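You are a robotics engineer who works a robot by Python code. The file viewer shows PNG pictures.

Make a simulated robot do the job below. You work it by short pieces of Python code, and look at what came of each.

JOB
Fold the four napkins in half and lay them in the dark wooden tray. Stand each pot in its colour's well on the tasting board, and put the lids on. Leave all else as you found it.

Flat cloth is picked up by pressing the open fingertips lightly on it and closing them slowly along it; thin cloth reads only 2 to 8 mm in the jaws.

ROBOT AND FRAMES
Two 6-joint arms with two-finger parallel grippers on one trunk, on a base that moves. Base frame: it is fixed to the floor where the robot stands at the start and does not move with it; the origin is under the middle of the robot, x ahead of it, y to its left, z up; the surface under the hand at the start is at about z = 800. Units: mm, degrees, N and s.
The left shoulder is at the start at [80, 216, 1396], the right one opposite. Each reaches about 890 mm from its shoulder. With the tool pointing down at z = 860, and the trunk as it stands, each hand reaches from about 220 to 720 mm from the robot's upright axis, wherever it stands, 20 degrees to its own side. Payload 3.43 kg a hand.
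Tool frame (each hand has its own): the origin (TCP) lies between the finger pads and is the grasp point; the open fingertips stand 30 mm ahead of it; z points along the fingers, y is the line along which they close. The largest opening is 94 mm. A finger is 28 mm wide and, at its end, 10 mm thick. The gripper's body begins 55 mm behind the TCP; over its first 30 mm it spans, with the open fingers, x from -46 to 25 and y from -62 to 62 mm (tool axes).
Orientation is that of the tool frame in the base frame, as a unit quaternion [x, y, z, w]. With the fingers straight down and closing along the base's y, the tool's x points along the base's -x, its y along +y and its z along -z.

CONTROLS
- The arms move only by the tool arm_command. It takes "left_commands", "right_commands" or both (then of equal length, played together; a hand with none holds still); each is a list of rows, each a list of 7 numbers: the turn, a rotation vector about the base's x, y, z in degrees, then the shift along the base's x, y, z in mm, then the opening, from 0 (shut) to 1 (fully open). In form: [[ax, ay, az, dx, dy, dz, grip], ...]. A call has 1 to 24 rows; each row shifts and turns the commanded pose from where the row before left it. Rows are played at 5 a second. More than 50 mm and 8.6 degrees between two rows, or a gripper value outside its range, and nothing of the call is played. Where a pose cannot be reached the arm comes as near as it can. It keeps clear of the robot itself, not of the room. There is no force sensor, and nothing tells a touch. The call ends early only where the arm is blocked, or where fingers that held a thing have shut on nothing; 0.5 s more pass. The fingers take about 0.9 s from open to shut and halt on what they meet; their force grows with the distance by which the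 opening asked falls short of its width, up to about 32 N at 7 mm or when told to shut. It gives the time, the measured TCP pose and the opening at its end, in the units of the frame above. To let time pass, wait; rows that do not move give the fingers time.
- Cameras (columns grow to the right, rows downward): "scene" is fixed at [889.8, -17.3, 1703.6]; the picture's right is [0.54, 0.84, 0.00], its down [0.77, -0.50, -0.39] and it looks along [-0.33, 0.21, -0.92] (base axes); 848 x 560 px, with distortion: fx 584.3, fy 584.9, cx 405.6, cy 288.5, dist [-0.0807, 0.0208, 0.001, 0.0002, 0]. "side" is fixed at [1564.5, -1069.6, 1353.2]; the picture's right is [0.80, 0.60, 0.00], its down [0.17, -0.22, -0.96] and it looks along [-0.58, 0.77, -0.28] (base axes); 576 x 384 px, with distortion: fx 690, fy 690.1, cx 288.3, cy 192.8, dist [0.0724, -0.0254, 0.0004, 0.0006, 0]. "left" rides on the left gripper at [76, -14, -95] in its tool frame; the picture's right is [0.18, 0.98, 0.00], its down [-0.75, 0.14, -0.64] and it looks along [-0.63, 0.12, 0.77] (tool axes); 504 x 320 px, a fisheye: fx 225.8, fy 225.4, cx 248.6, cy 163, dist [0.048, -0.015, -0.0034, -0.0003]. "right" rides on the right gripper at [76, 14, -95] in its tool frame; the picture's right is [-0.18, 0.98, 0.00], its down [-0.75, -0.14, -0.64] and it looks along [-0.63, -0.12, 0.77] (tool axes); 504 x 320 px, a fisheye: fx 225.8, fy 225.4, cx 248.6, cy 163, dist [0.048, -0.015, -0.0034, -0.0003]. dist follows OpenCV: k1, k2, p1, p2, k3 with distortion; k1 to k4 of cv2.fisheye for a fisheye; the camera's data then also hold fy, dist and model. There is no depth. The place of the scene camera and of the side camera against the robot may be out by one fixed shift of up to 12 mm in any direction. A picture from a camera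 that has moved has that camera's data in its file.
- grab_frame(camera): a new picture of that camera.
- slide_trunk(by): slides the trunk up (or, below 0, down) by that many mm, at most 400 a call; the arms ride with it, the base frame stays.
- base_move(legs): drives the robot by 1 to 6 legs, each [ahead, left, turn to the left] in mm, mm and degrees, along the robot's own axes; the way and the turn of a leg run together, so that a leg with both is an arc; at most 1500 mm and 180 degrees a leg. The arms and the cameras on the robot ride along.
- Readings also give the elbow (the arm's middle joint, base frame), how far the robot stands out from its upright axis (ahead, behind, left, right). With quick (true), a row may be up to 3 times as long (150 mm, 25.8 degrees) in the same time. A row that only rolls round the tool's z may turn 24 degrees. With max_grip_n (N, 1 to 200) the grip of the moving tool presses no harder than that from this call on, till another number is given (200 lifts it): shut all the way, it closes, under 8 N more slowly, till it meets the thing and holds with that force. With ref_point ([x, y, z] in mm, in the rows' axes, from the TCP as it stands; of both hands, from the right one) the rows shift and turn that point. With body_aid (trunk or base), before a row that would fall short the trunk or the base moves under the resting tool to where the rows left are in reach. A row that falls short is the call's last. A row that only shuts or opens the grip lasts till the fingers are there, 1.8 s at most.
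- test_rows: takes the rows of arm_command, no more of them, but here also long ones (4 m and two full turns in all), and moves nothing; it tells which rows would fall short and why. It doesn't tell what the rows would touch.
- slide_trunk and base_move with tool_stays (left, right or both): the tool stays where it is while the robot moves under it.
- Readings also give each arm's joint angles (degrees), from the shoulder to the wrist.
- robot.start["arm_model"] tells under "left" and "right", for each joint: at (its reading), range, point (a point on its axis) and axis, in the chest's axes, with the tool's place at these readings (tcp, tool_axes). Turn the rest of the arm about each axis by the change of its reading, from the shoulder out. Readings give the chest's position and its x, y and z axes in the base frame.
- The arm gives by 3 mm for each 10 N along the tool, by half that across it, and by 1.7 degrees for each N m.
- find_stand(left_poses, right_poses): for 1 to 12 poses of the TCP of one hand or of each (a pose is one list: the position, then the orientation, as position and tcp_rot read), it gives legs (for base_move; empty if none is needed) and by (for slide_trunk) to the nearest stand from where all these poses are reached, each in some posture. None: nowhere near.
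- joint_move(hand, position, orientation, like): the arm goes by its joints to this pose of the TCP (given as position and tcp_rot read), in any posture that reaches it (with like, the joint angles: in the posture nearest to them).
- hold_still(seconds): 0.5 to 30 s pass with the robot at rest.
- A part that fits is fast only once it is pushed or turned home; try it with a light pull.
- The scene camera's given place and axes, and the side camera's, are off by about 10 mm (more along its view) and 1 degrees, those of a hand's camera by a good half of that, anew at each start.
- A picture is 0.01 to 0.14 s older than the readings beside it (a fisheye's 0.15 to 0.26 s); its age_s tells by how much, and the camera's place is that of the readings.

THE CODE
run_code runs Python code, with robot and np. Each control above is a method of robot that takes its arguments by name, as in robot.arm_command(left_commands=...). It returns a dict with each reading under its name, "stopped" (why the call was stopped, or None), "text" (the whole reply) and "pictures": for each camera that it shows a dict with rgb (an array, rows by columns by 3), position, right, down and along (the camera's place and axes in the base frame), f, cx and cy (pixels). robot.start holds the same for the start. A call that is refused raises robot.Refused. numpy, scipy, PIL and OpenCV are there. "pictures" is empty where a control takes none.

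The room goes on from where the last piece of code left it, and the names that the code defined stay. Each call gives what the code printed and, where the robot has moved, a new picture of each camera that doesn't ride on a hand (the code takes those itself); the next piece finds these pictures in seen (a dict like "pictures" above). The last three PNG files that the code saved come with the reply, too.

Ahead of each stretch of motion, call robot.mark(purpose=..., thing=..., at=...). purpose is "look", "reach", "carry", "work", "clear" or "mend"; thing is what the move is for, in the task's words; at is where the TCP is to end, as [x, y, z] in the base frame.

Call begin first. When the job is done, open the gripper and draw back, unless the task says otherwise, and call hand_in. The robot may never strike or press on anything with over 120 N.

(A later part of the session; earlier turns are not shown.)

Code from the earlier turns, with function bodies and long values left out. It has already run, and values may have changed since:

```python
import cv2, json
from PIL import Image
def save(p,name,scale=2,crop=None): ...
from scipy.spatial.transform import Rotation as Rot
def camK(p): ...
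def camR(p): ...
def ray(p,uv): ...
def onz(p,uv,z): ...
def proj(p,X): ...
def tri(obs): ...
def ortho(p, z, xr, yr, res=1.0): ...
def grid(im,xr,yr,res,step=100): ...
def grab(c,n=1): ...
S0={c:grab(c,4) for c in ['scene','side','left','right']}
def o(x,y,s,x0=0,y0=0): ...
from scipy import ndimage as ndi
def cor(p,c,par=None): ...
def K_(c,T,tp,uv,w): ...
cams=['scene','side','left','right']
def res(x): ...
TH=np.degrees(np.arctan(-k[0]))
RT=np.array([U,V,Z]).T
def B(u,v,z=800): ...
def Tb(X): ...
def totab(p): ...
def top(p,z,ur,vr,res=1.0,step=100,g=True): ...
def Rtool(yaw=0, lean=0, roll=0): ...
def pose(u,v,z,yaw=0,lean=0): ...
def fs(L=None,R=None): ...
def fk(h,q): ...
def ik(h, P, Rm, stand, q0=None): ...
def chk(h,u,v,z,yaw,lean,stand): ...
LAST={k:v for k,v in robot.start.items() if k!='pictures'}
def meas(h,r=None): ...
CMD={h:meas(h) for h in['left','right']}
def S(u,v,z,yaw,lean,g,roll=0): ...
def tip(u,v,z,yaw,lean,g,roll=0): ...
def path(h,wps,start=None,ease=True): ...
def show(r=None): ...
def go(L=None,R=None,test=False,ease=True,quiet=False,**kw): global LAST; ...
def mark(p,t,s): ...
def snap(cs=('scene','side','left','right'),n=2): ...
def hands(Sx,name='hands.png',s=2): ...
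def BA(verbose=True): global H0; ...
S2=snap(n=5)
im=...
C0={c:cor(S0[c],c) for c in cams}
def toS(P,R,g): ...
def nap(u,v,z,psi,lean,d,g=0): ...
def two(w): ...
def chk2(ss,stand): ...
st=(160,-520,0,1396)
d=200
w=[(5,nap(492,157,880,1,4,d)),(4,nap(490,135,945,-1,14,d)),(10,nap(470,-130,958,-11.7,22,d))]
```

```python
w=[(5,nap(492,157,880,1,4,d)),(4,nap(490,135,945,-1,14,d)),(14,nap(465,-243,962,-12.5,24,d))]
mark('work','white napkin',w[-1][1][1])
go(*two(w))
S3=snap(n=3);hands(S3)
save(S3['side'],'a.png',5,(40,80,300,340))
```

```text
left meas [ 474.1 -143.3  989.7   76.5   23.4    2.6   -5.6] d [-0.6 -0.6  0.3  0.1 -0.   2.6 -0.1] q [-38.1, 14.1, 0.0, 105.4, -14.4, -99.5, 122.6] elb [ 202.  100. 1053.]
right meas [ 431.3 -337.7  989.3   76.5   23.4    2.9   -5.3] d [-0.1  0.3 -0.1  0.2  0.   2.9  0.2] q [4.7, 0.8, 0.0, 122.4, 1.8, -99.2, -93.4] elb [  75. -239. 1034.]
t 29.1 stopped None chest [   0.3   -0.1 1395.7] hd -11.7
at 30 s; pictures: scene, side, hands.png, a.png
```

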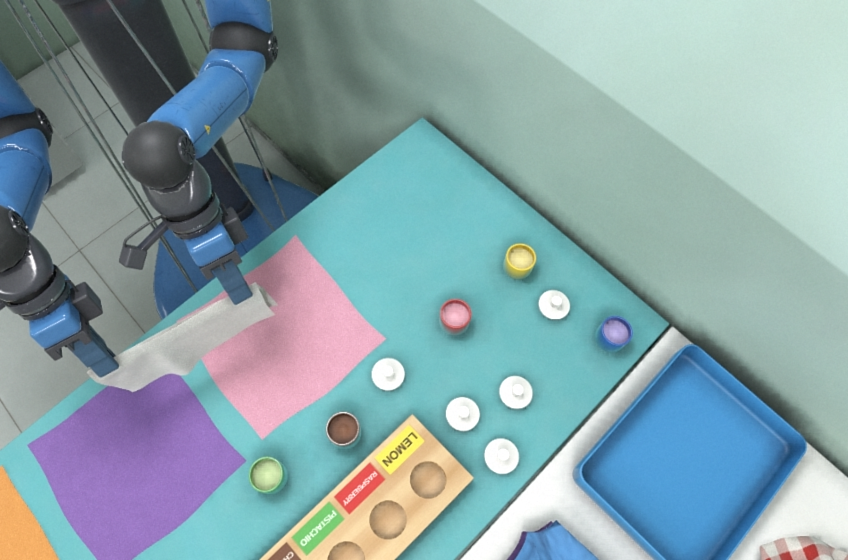

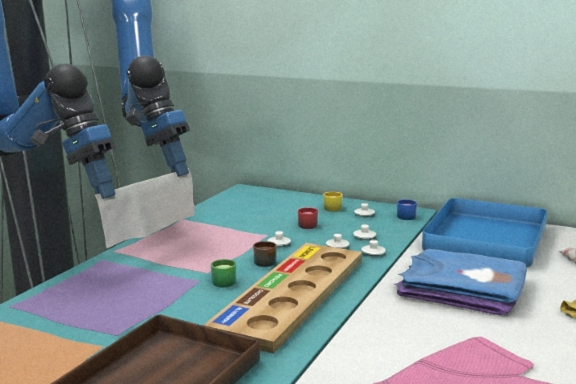

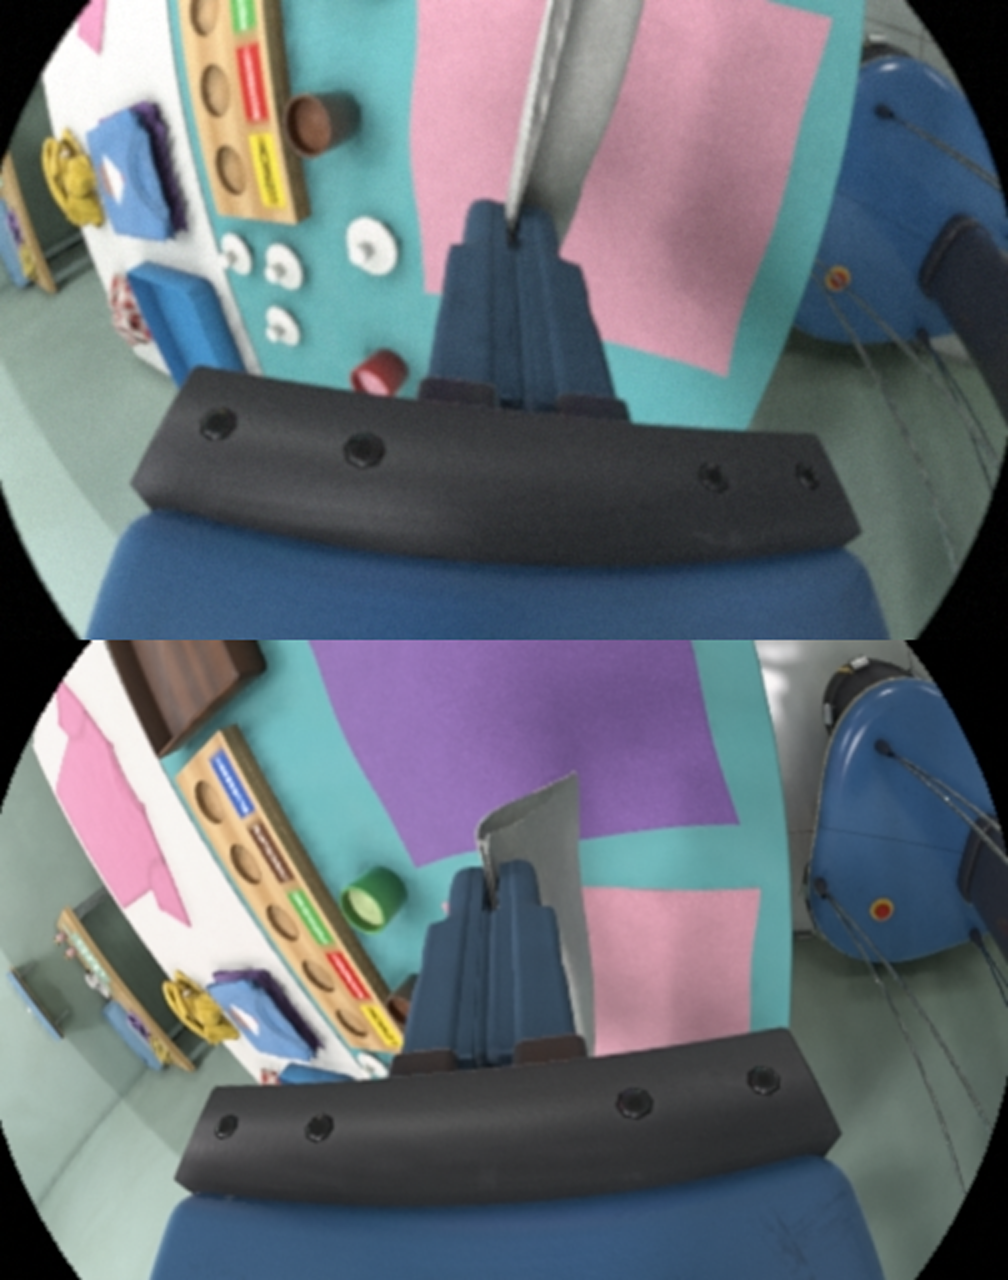

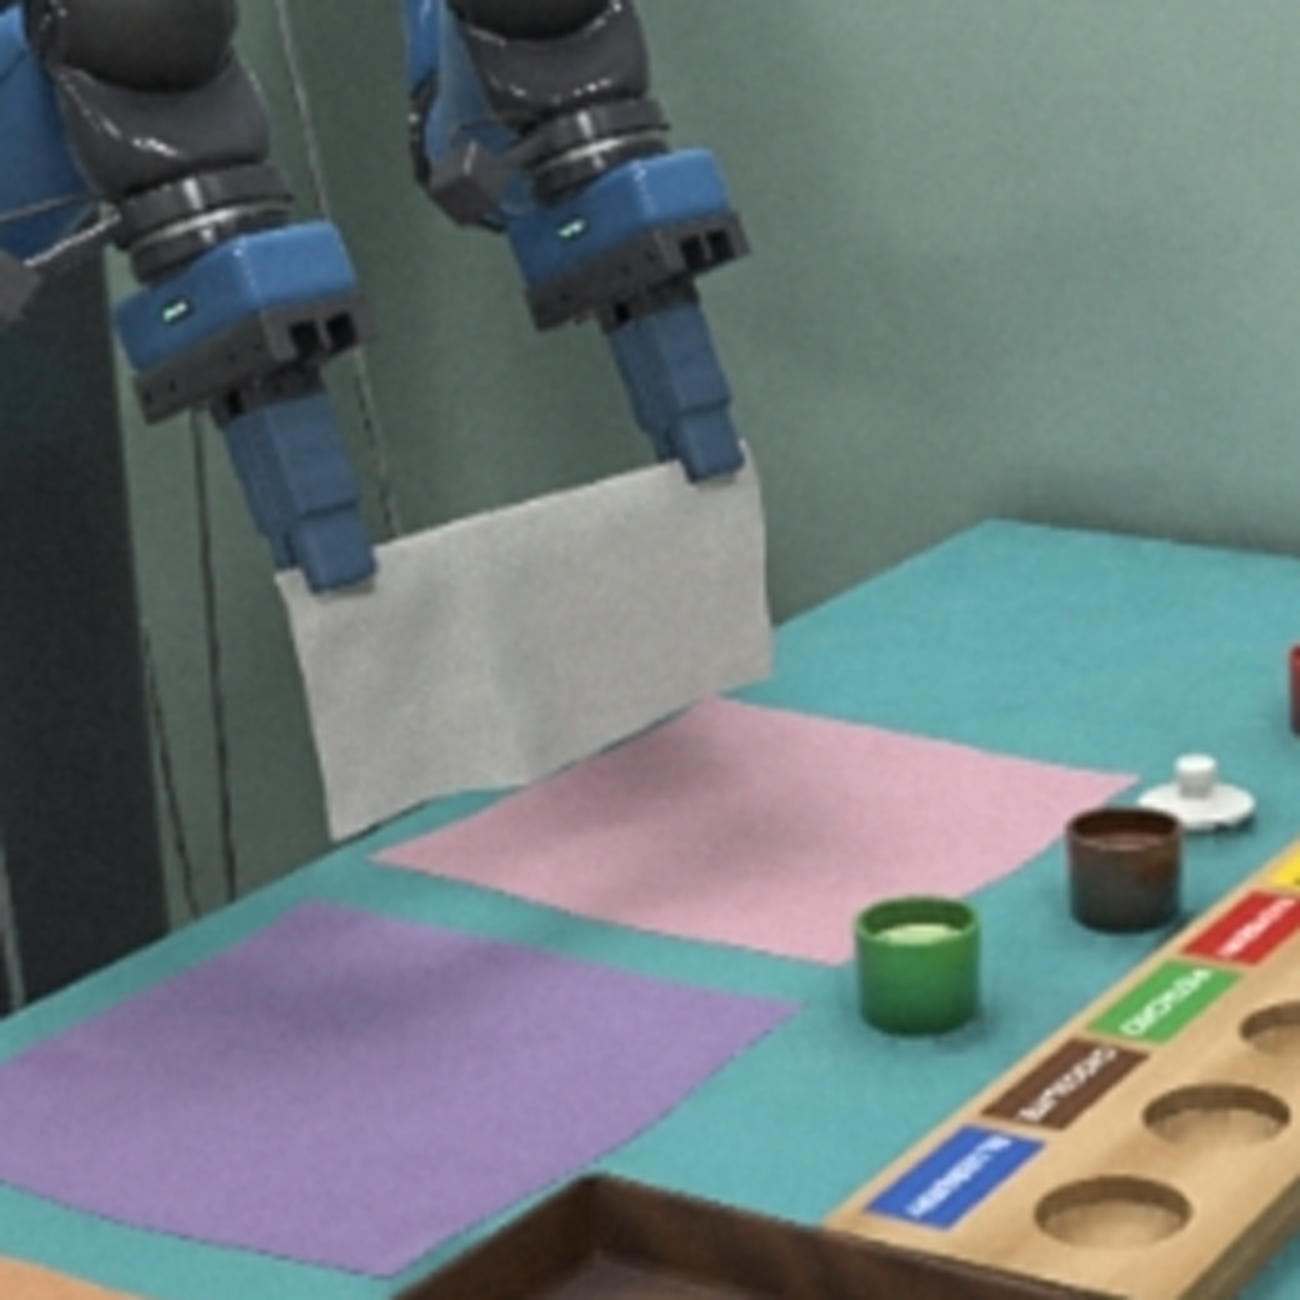

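```python
C3={c:cor(S3[c],c) for c in cams}
X,e=tri([(C3['side'],o(333,840,5,40,80)),(C3['right'],o(577,132,2))]);print('hem R',Tb(X).round(0),e)
X,e=tri([(C3['left'],o(825,290,2)),(C3['right'],o(820,245,2))]);print('anchor',X.round(0),e)
# stays: plane from one camera, rays from another
def line3(pa,ua,pb,ub):
    r=ray(pa,ua); n=np.cross(r[0],r[1]); oa=pa['position']; d=ray(pb,ub); ob=pb['position']
    return ob+d*(((oa-ob)@n)/(d@n))[:,None]
for a in [[o(650,1190,5),o(388,0,5)],[o(575,1225,5),o(152,0,5)]]:
  for b in [[o(905,880,4,60),o(550,0,4,60)],[o(855,920,4,60),o(200,0,4,60)]]:
    L_=line3(C0['side'],a,C0['scene'],b); t=(780-L_[0,2])/(L_[1,2]-L_[0,2]); print(L_.round(0).tolist(),(L_[0]+t*(L_[1]-L_[0])).round(0))
Image.fromarray(np.hstack([top(C3['right'],833,(600,920),(-860,-440),.6,50)])).save('a.png')
```

```text
hem R [ 443. -352.  860.] [0.4036081963090447, 0.4036081963090191]
anchor [234.  63. 459.] [58.09461236642351, 58.0946123664236]
[[164.0, 114.0, 521.0], [43.0, 119.0, 1049.0]] [105. 116. 780.]
[[207.0, 72.0, 580.0], [177.0, -6.0, 1203.0]] [197.  47. 780.]
[[130.0, 120.0, 464.0], [-101.0, 143.0, 935.0]] [-25. 135. 780.]
[[172.0, 77.0, 520.0], [48.0, -3.0, 1111.0]] [117.  42. 780.]
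at 30 s; pictures: a.png
```

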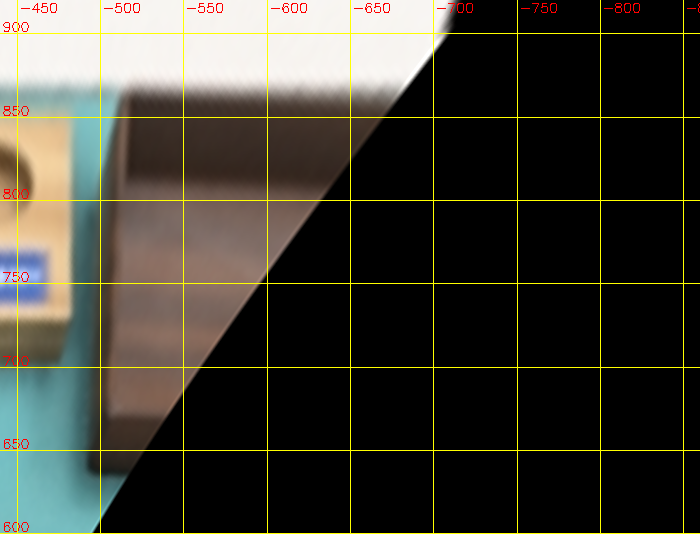

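```python
def stand():
    c=Tb(LAST['chest position']); hd=np.degrees(np.arctan2(LAST['chest axes'][0][1],LAST['chest axes'][0][0]))-TH
    return (c[0],c[1],hd,c[2])
def drive(u,v,hd=0,**kw):
    global LAST
    s=stand(); D=np.array([u-s[0],v-s[1]]); dth=np.radians(hd-s[2]); a=-(np.radians(s[2])+dth/2)
    leg=np.array([[np.cos(a),-np.sin(a)],[np.sin(a),np.cos(a)]])@D/np.sinc(dth/2/np.pi)
    turn=float(np.degrees(dth)) if abs(np.degrees(dth))>0.7 else 0.
    r=robot.base_move(legs=[[float(leg[0]),float(leg[1]),turn]],**kw); LAST={k:v for k,v in r.items() if k!='pictures'}
    for h in['left','right']:
        g=CMD[h][5]; CMD[h]=meas(h); CMD[h][5]=g
    print(leg.round(0),turn,r['robot x, y, heading'],r['text'][:200] if r['stopped'] else ''); show()
mark('carry','white napkin',S(660,-765,990,0,0,0))
drive(160,-520,0)
S4=snap(n=3);hands(S4)
C4={c:cor(S4[c],c) for c in cams}
Image.fromarray(np.hstack([top(C4[c],833,(600,920),(-860,-440),.6,50) for c in['left','right']])).save('a.png')
Image.fromarray(np.hstack([top(C4[c],799.5,(330,660),(-880,-420),.6,50) for c in['left','right']])).save('b.png')
```

```text
[ 212. -502.] 11.696855393434499 [263.6, -476.5, 11.3] 
left meas [ 654.5 -567.   989.7   89.1   24.     2.6   -0.4] d [0.  0.  0.  0.  0.  2.6 0. ] q [-38.1, 14.2, 0.0, 105.3, -14.4, -99.6, 122.5] elb [ 338. -383. 1054.]
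right meas [ 651.  -765.7  988.7   89.1   24.     2.9   -0.2] d [0.  0.  0.  0.  0.  2.9 0. ] q [4.7, 0.8, 0.0, 122.4, 1.8, -99.2, -93.3] elb [ 282. -740. 1034.]
t 33.2 stopped None chest [ 161.3 -522.1 1395.6] hd -0.11
at 34 s; pictures: scene, side, hands.png, a.png, b.png
```

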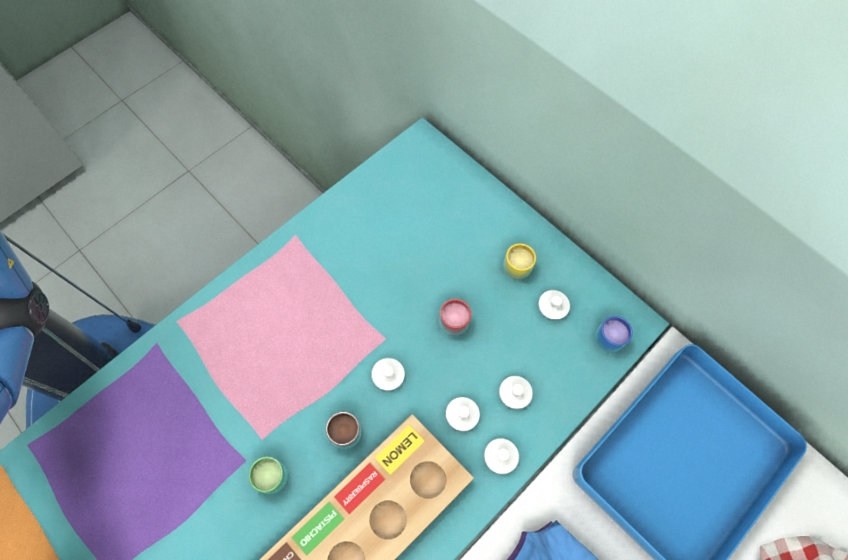

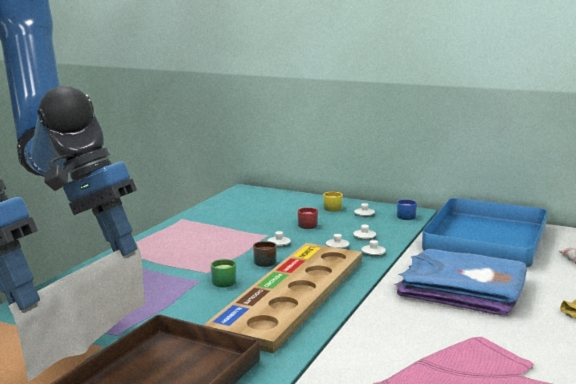

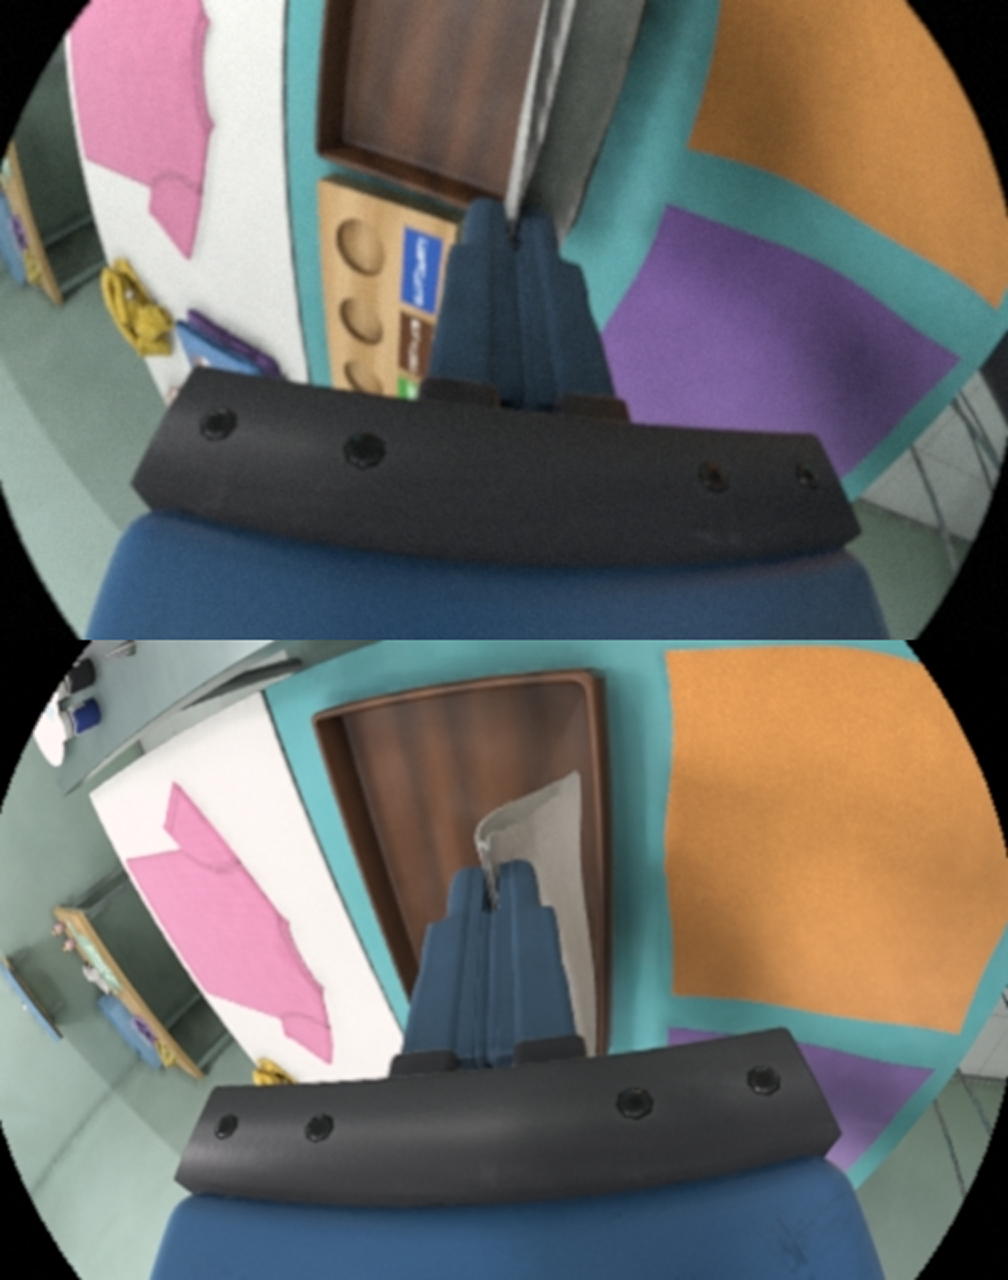

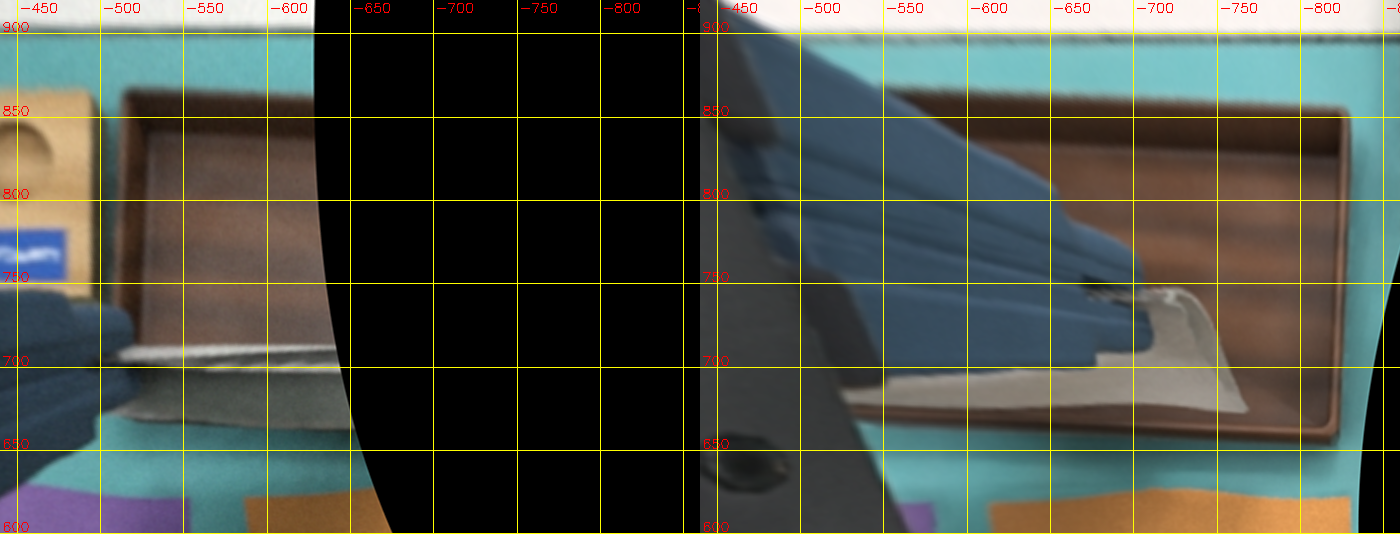

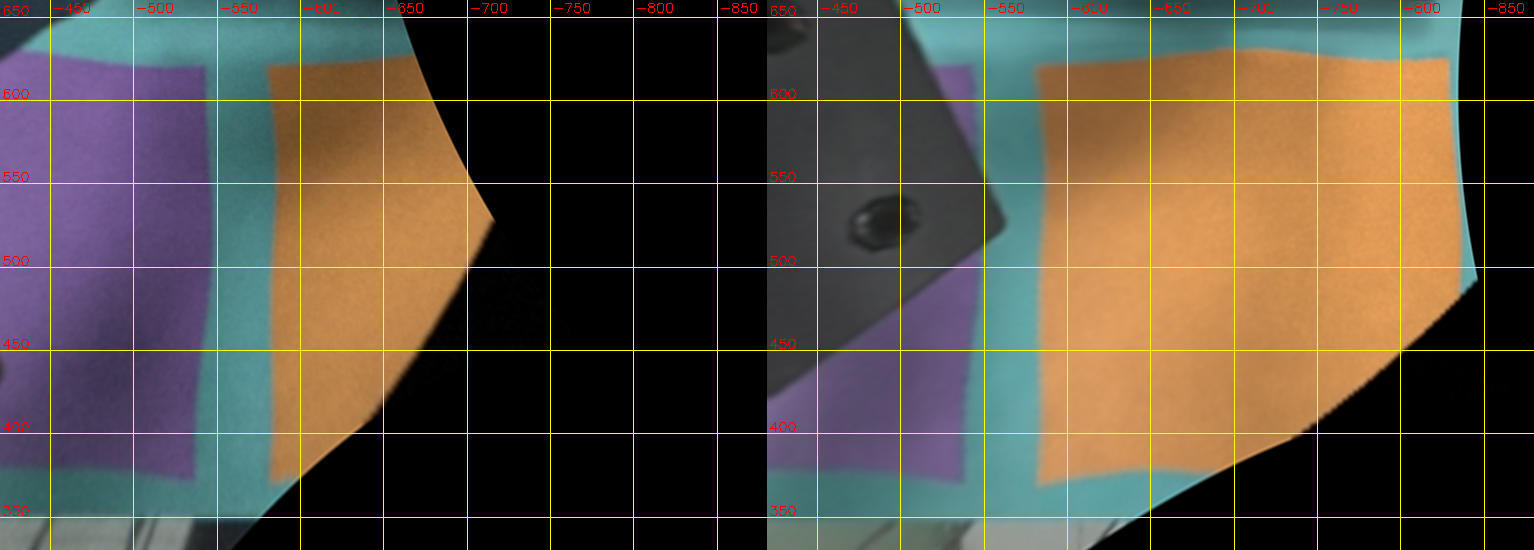

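```python
PS=-2.3
def tr(du,z,lean,d,g=0,dv=0):
    c,s=np.cos(np.radians(PS)),np.sin(np.radians(PS))
    return nap(762+du*c-dv*s,-667+du*s+dv*c,z,PS,lean,d,g)
w=[(5,tr(20,945,25,d)),(4,tr(84,915,25,d)),(2,tr(78,904,25,d)),(4,tr(28,864,30,d)),(3,tr(-12,833,37,d)),(3,tr(-36,820,40,d))]
go(*two(w),test=True)
mark('carry','white napkin',w[-1][1][1])
go(*two(w))
S5=snap(n=2);hands(S5)
save(S5['side'],'a.png',5,(0,200,300,384))
```

```text
left 21 rows max 31.4 2.7
right 21 rows max 30.2 2.7
every row is in reach
left meas [ 710.5 -564.5  843.3   87.2   39.9    2.6   -2.2] d [-0.3  0.4  0.3  0.2 -0.   2.6 -0.2] q [-36.7, 11.1, 0.0, 77.2, -25.7, -56.3, 133.1] elb [ 325. -369. 1047.]
right meas [ 702.9 -763.6  843.7   86.7   40.     2.9   -1.8] d [ 0.2  1.1  0.7 -0.3  0.   2.9  0.1] q [3.7, -3.7, 0.0, 94.9, 1.4, -51.1, -91.7] elb [ 253. -738. 1032.]
t 38.8 stopped None chest [ 160.8 -520.7 1395.7] hd -0.1
at 39 s; pictures: scene, side, hands.png, a.png
```

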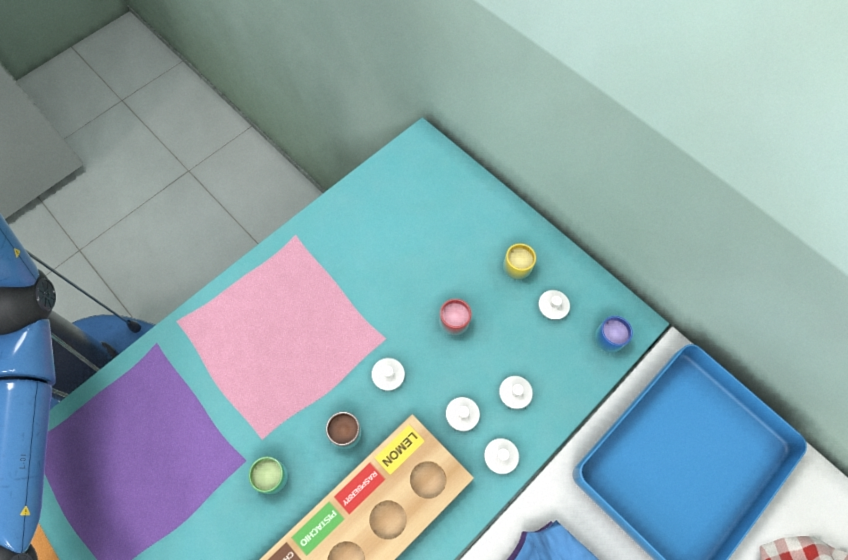

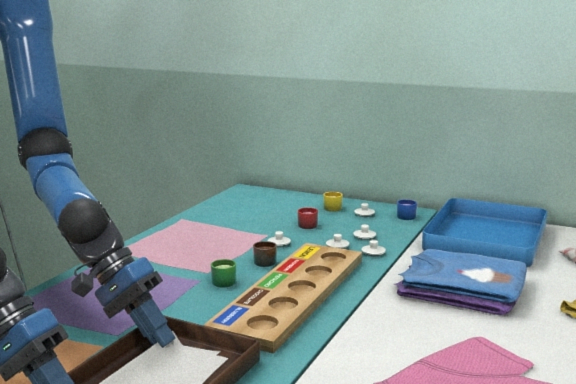

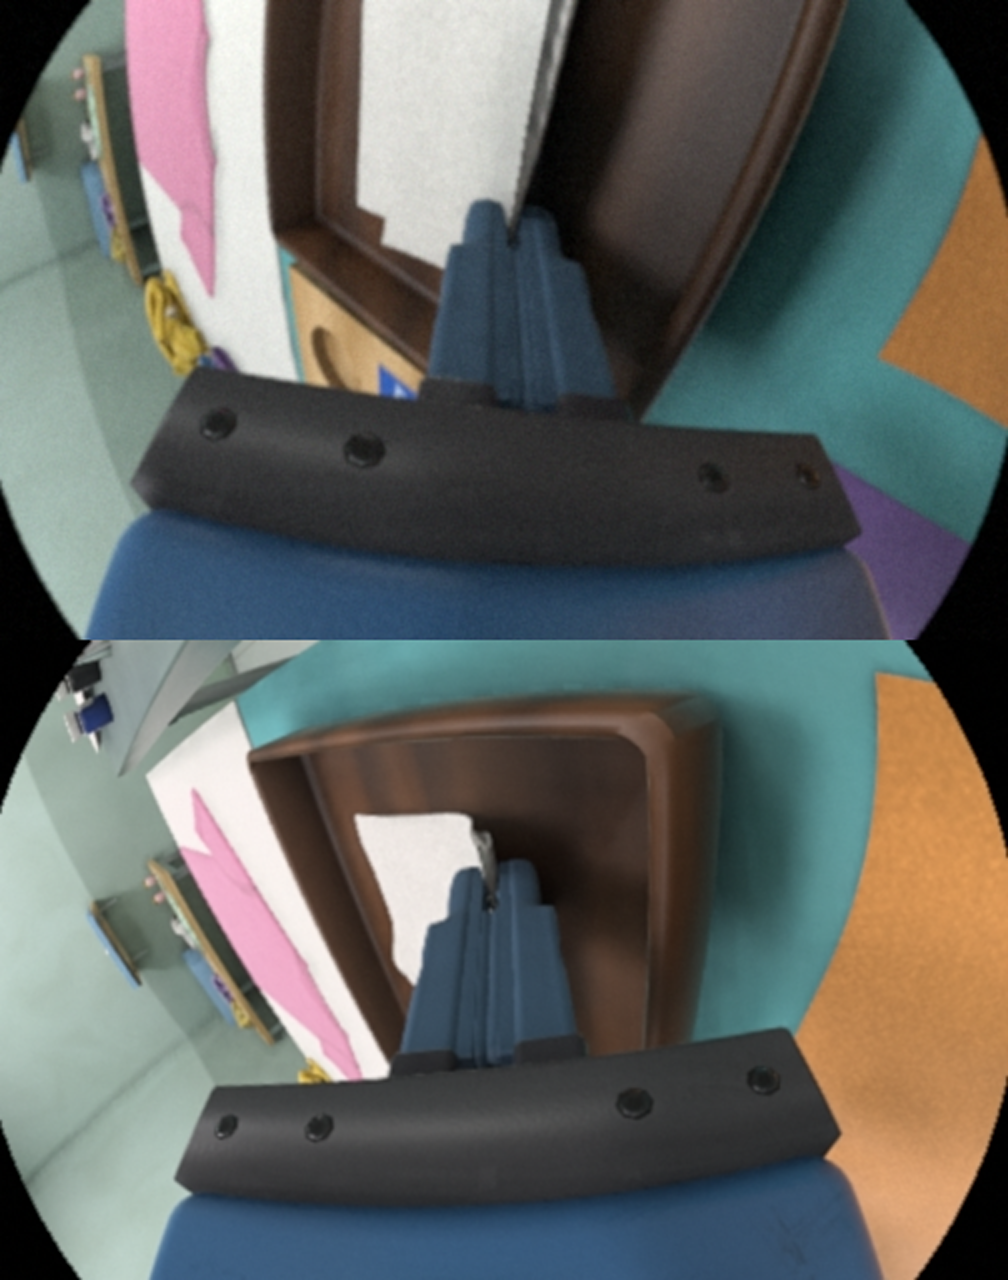

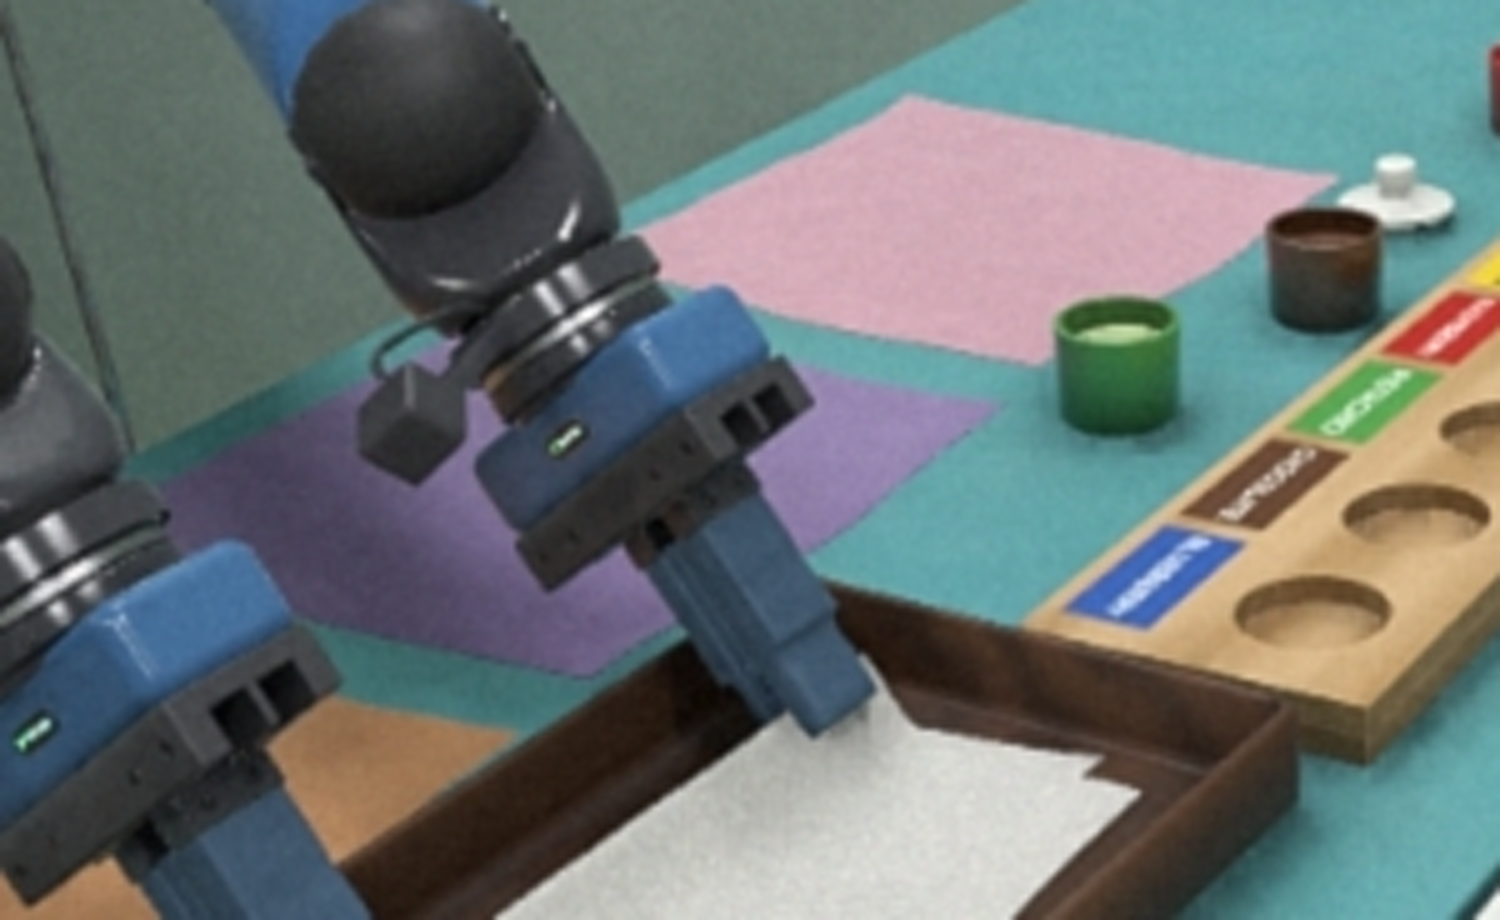

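```python
def trayview(Sx,z,name='a.png',cs=('left','right','side')):
    ims=[top(cor(Sx[c],c),z,(640,880),(-840,-490),.66,50) for c in cs]
    Image.fromarray(np.hstack(ims)).save(name)
trayview(S5,807)
C5={c:cor(S5[c],c) for c in cams}
for a,b in [((357,207),(1142,792)),((383,244),(1102,757))]:
    X,e=tri([(C5['left'],o(*a,2)),(C5['side'],o(*b,5,0,200))]);print(Tb(X).round(1),e)
```

```text
[ 825.4 -538.4  805.7] [0.12277323911616825, 0.12277323911607461]
[ 804.3 -527.5  806.6] [0.6213773798424376, 0.6213773798423031]
at 39 s; pictures: a.png
```

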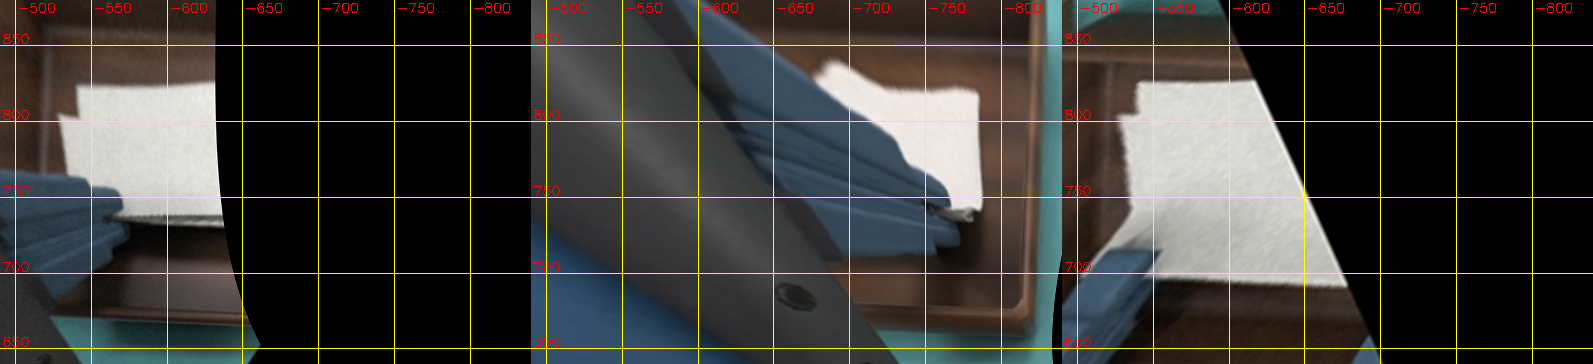

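```python
w=[(2,tr(-37,821,40,d,18)),(3,tr(-62,850,40,d,24)),(4,tr(-110,905,28,d+2,45))]
mark('clear','white napkin',w[-1][1][1])
go(*two(w))
S5=snap(n=3);hands(S5)
save(S5['side'],'b.png',5,(0,260,300,384))
trayview(S5,807)
```

```text
left meas [ 641.7 -560.   932.1   87.2   28.3   45.1   -1.4] d [-0.4  1.1  0.6 -0.2  0.3  0.1 -0.2] q [-39.4, 7.2, 0.0, 102.5, -16.6, -86.6, 124.8] elb [ 304. -357. 1041.]
right meas [ 633.4 -761.6  932.1   87.2   28.    44.8   -1.4] d [-0.5  1.3  0.6 -0.2 -0.  -0.2 -0.1] q [3.9, -7.6, 0.0, 119.1, 0.7, -83.5, -91.5] elb [ 229. -736. 1032.]
t 42.8 stopped None chest [ 160.8 -520.6 1395.6] hd -0.1
at 43 s; pictures: scene, side, hands.png, b.png, a.png
```

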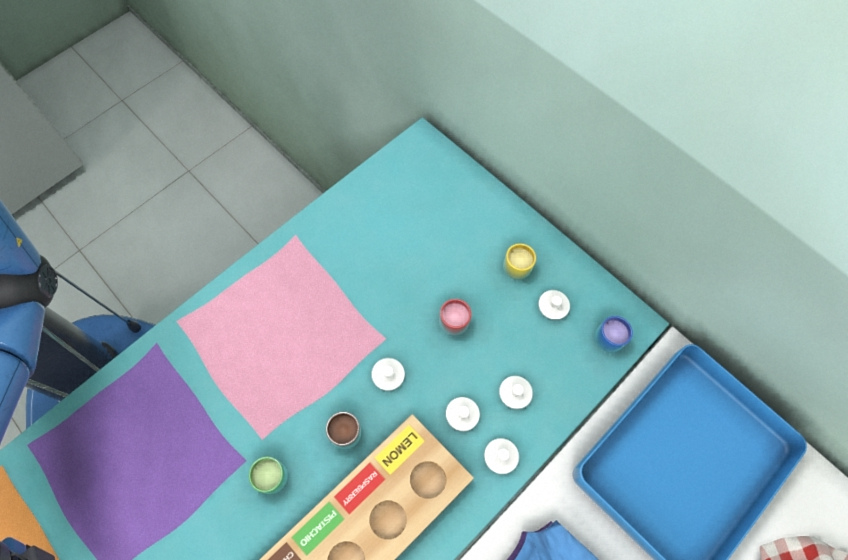

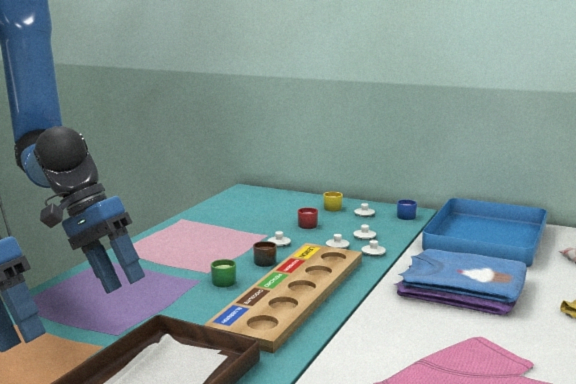

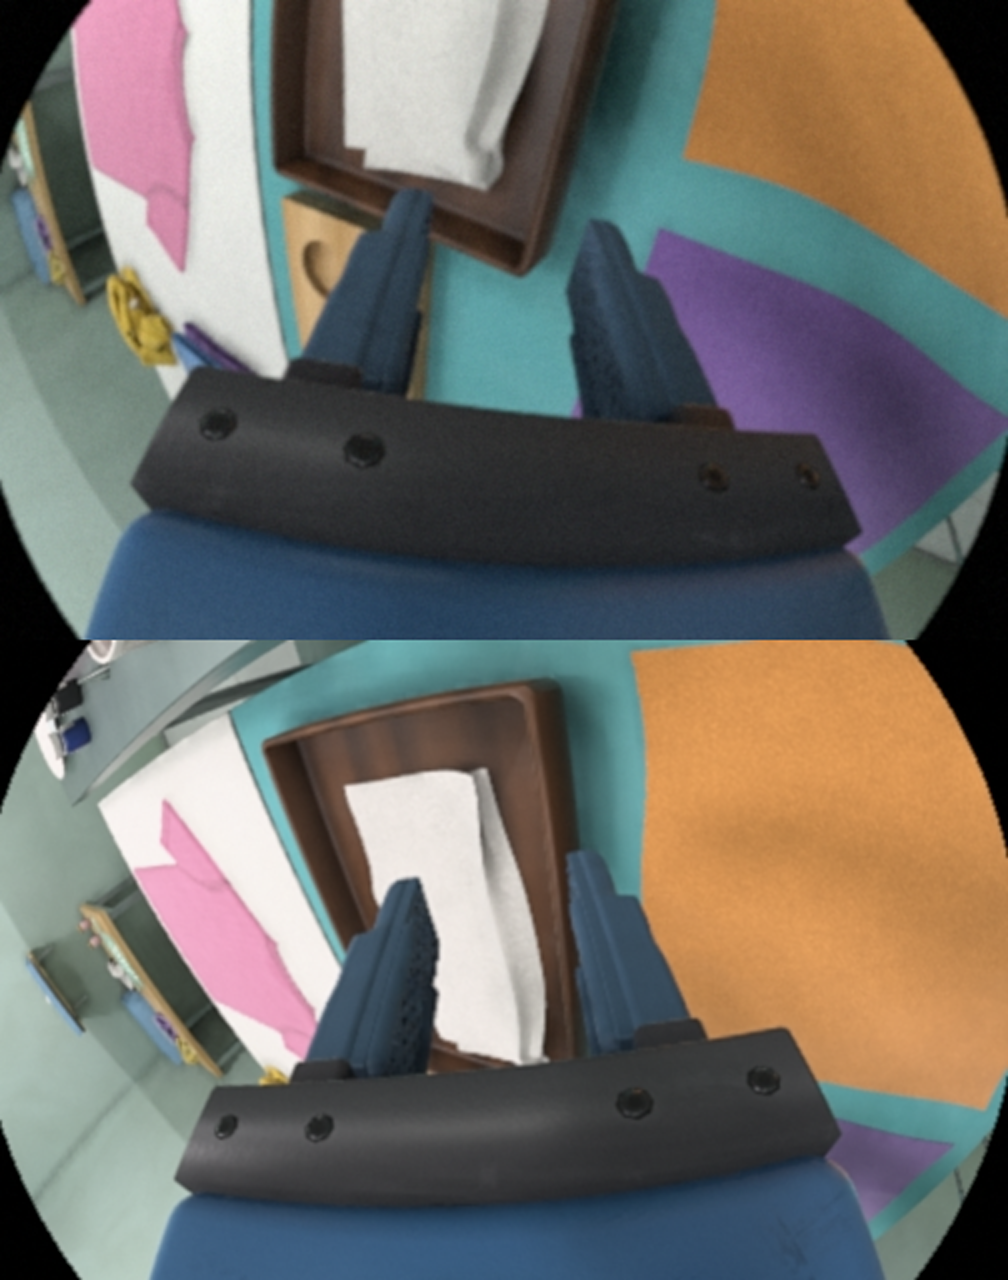

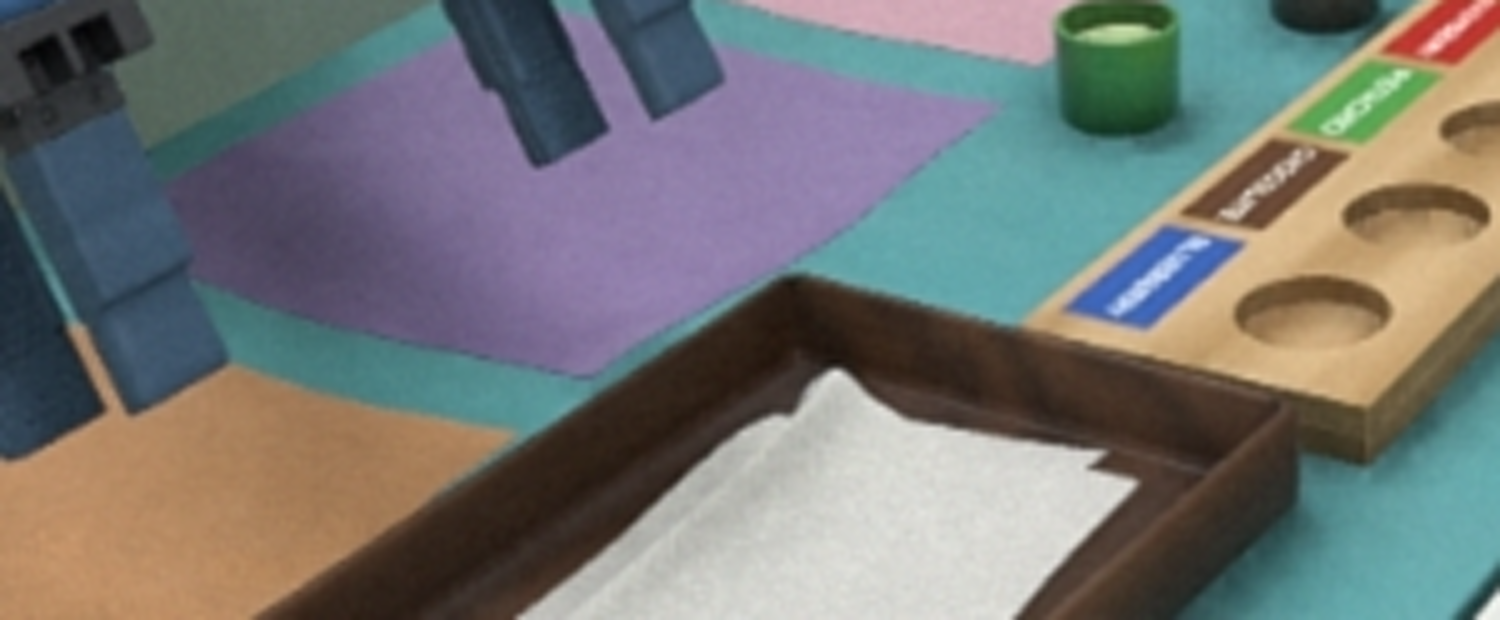

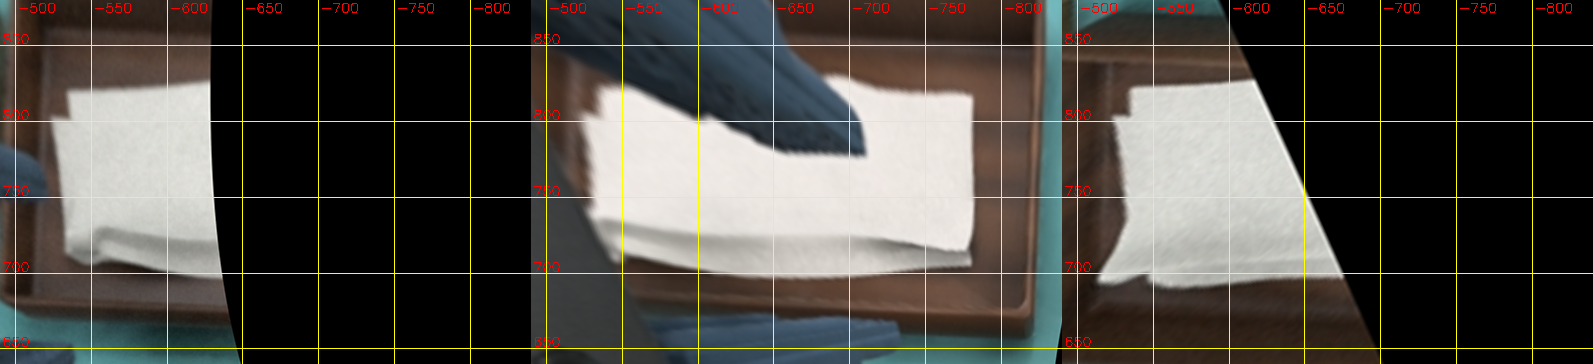

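```python
G=42
Lw=[(5,S(560,-590,895,89,14,G)),(6,S(496.5,-609,842,90,0,G))]
Rw=[(5,S(558,-790,895,89,14,G)),(6,S(499,-810,842,90,0,G))]
go(Lw,Rw,test=True)
mark('reach','orange napkin',Lw[-1][1])
go(Lw,Rw)
def edges(Sx,vl,vr_,name='a.png',z=799.5):
    ims=[]
    for c,vc in(('left',vl),('right',vr_)):
        p=cor(Sx[c],c); ims.append(top(p,z,(340,660),(vc-90,vc+90),.4,50))
        pt=totab(p)
        def prof(P): 
            uv=proj(pt,P).astype(np.float32); return cv2.remap(p['rgb'].astype(np.float32),uv[:,0:1].copy(),uv[:,1:2].copy(),cv2.INTER_LINEAR)[:,0]
        def edge(us,v):
            f=np.mean([prof(np.c_[us,np.full(len(us),v+dv),np.full(len(us),z)]) for dv in(-2,0,2)],0)
            ch=f/(f.sum(1,keepdims=True)+1); g=np.linalg.norm(ndi.gaussian_filter1d(ch,4,axis=0,order=1),axis=1); return us[np.argmax(g)]
        out=[]
        for dv in(-10,0,10):
            a,b=edge(np.arange(356,430,.25),vc+dv),edge(np.arange(570,640,.25),vc+dv); out.append((vc+dv,a,b,(a+b)/2))
        print(c,np.array(out).round(1).tolist())
    Image.fromarray(np.hstack(ims)).save(name)
S6=snap(('left','right'),3); edges(S6,-609,-810)
```

```text
left 11 rows max 24.6 3.7
right 11 rows max 23.1 3.7
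every row is in reach
left meas [ 495.9 -608.6  842.    90.2   -0.2   42.2    0.1] d [-0.6  0.4  0.   0.2 -0.2  0.2  0.1] q [-49.8, 6.5, 0.0, 91.5, 0.0, -98.2, 140.1] elb [ 291. -365. 1040.]
right meas [ 498.  -809.1  843.    89.9   -0.    41.6   -0.2] d [-1.   0.9  1.  -0.1 -0.  -0.4 -0.2] q [15.5, -14.0, 0.0, 113.0, -0.2, -98.9, -105.6] elb [ 190. -723. 1035.]
t 45.3 stopped None chest [ 160.5 -520.6 1395.7] hd -0.1
left [[-619.0, 373.5, 616.8, 495.1], [-609.0, 372.5, 616.2, 494.4], [-599.0, 370.5, 615.8, 493.1]]
right [[-820.0, 373.8, 622.5, 498.1], [-810.0, 374.8, 621.8, 498.2], [-800.0, 376.0, 621.5, 498.8]]
at 45 s; pictures: scene, side, a.png
```

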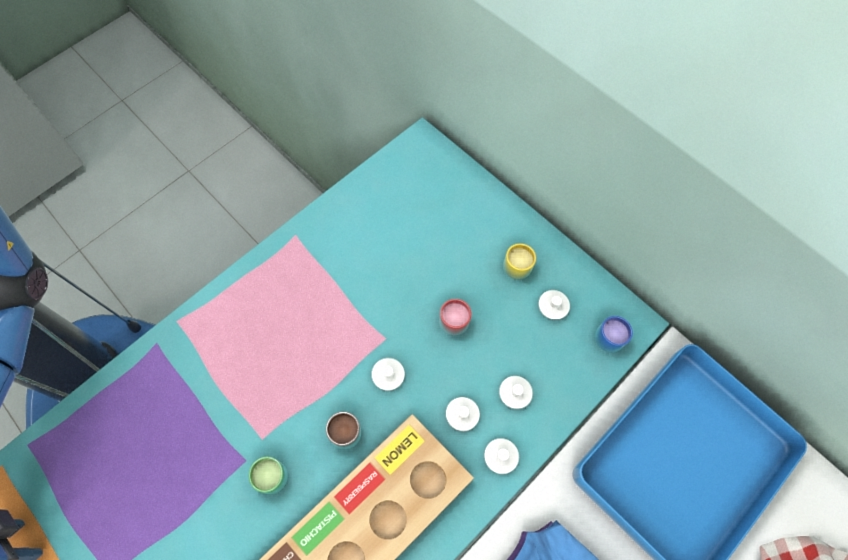

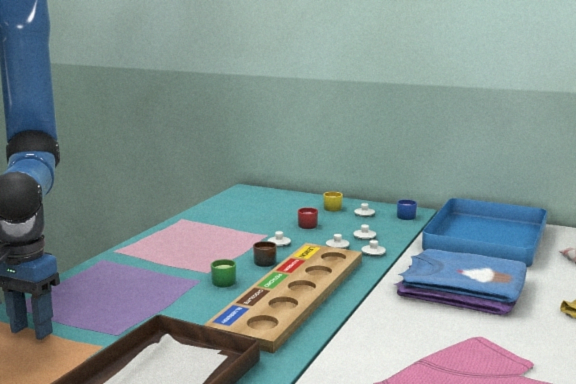

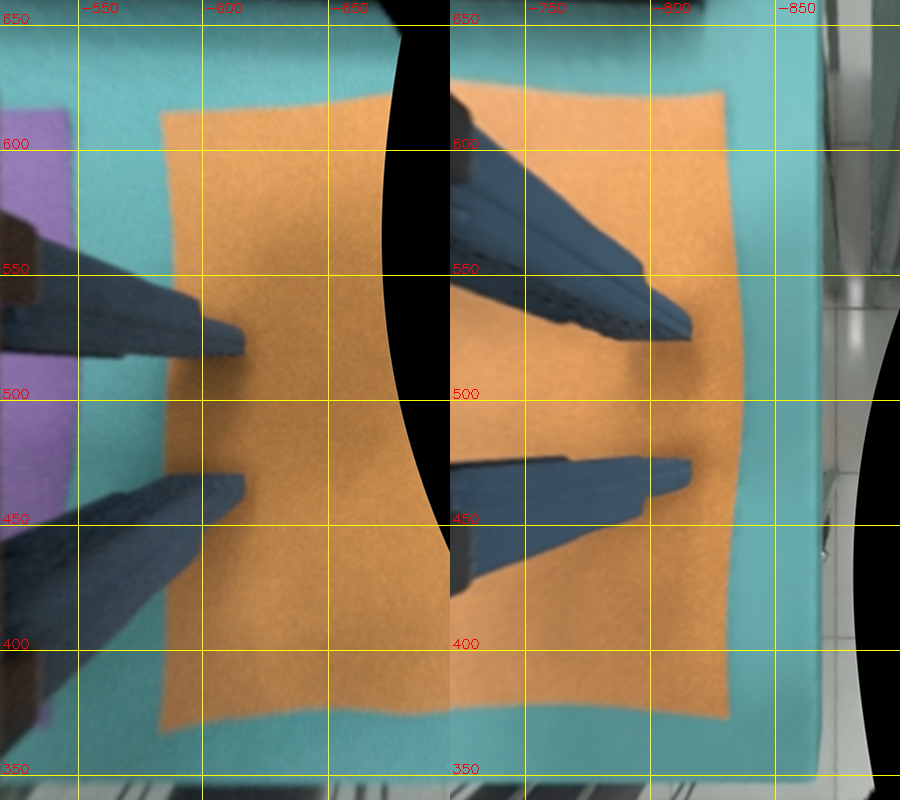

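```python
def pinch(ul,vl,ur_,vr_,thing,zl=827.8,zr=827.6):
    f=lambda u,v,z:[(3,S(u,v,z,90,0,G)),(1,S(u,v,z,90,0,G)),(4,S(u,v,z,90,0,13)),(1,S(u,v,z,90,0,0))]
    mark('work',thing,S(ul,vl,zl,0,0,0)); go(f(ul,vl,zl),f(ur_,vr_,zr))
pinch(495,-611,498.8,-811,'orange napkin')
S7=snap(('left','right'),3); edges(S7,-611,-811); hands(S7)
```

```text
left meas [ 495.1 -611.   831.2   90.4    0.2   21.1    0.1] d [ 0.1  0.   3.4  0.4  0.2 21.1  0.1] q [-50.3, 6.5, 0.0, 89.6, -0.2, -96.0, 140.7] elb [ 290. -365. 1040.]
right meas [ 498.4 -810.1  831.3   89.7   -0.1   17.    -0.4] d [-0.4  0.9  3.7 -0.3 -0.1 17.  -0.4] q [15.6, -13.9, 0.0, 110.9, -0.4, -96.9, -105.5] elb [ 190. -723. 1035.]
t 48.3 stopped stopped in row 7 (right hand): the held thing left the tool; the commanded pose is now the measured one chest [ 160.9 -520.6 1395.5] hd -0.09
clock: 48.3
left_position: [608.7, -497.9, 831.2]
left_tcp_rot: [0.778, -0.629, 0.0, -0.002]
left_width: 21.1
left_joint angles: [-50.3, 6.5, 0.0, 89.6, -0.2, -96.0, 140.7]
left_elbow: [358.0, -299.0, 1040.0]
right_position: [652.3, -692.2, 831.3]
right_tcp_rot: [0.774, -0.633, 0.002, 0.003]
right_width: 17.0
right_joint angles: [15.6, -13.9, 0.0, 110.9, -0.4, -96.9, -105.5]
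right_elbow: [333.0, -669.0, 1035.0]
left joints allow a turn about the tool's z of: [310.0, -30.0]
right joints allow a turn about the tool's z of: [270.0, -60.0]
trunk travel left (down, up): [-727.0, 113.0]
robot x, y, heading: [263.7, -476.4, 11.3]
stands out: [390.0, 370.0, 340.0, 390.0]
chest position: [263.1, -477.2, 1395.5]
chest axes: [[0.9796, 0.2012, -0.0003], [-0.2012, 0.9796, 0.0], [0.0003, 0.0, 1.0]]
stopped in row 7 (right hand): the held thing left the tool; the commanded pose is now the measured one
Traceback (most recent call last):
  File "code27", line 5, in <module>
    pinch(495,-611,498.8,-811,'orange napkin')
    ~~~~~^^^^^^^^^^^^^^^^^^^^^^^^^^^^^^^^^^^^^
  File "code27", line 4, in pinch
    mark('work',thing,S(ul,vl,zl,0,0,0)); go(f(ul,vl,zl),f(ur_,vr_,zr))
                                          ~~^^^^^^^^^^^^^^^^^^^^^^^^^^^
  File "code9", line 47, in go
    if r['stopped']: print(r['text']); raise RuntimeError('stopped')
                                       ^^^^^^^^^^^^^^^^^^^^^^^^^^^^^
RuntimeError: stopped
at 48 s; pictures: scene, side
```

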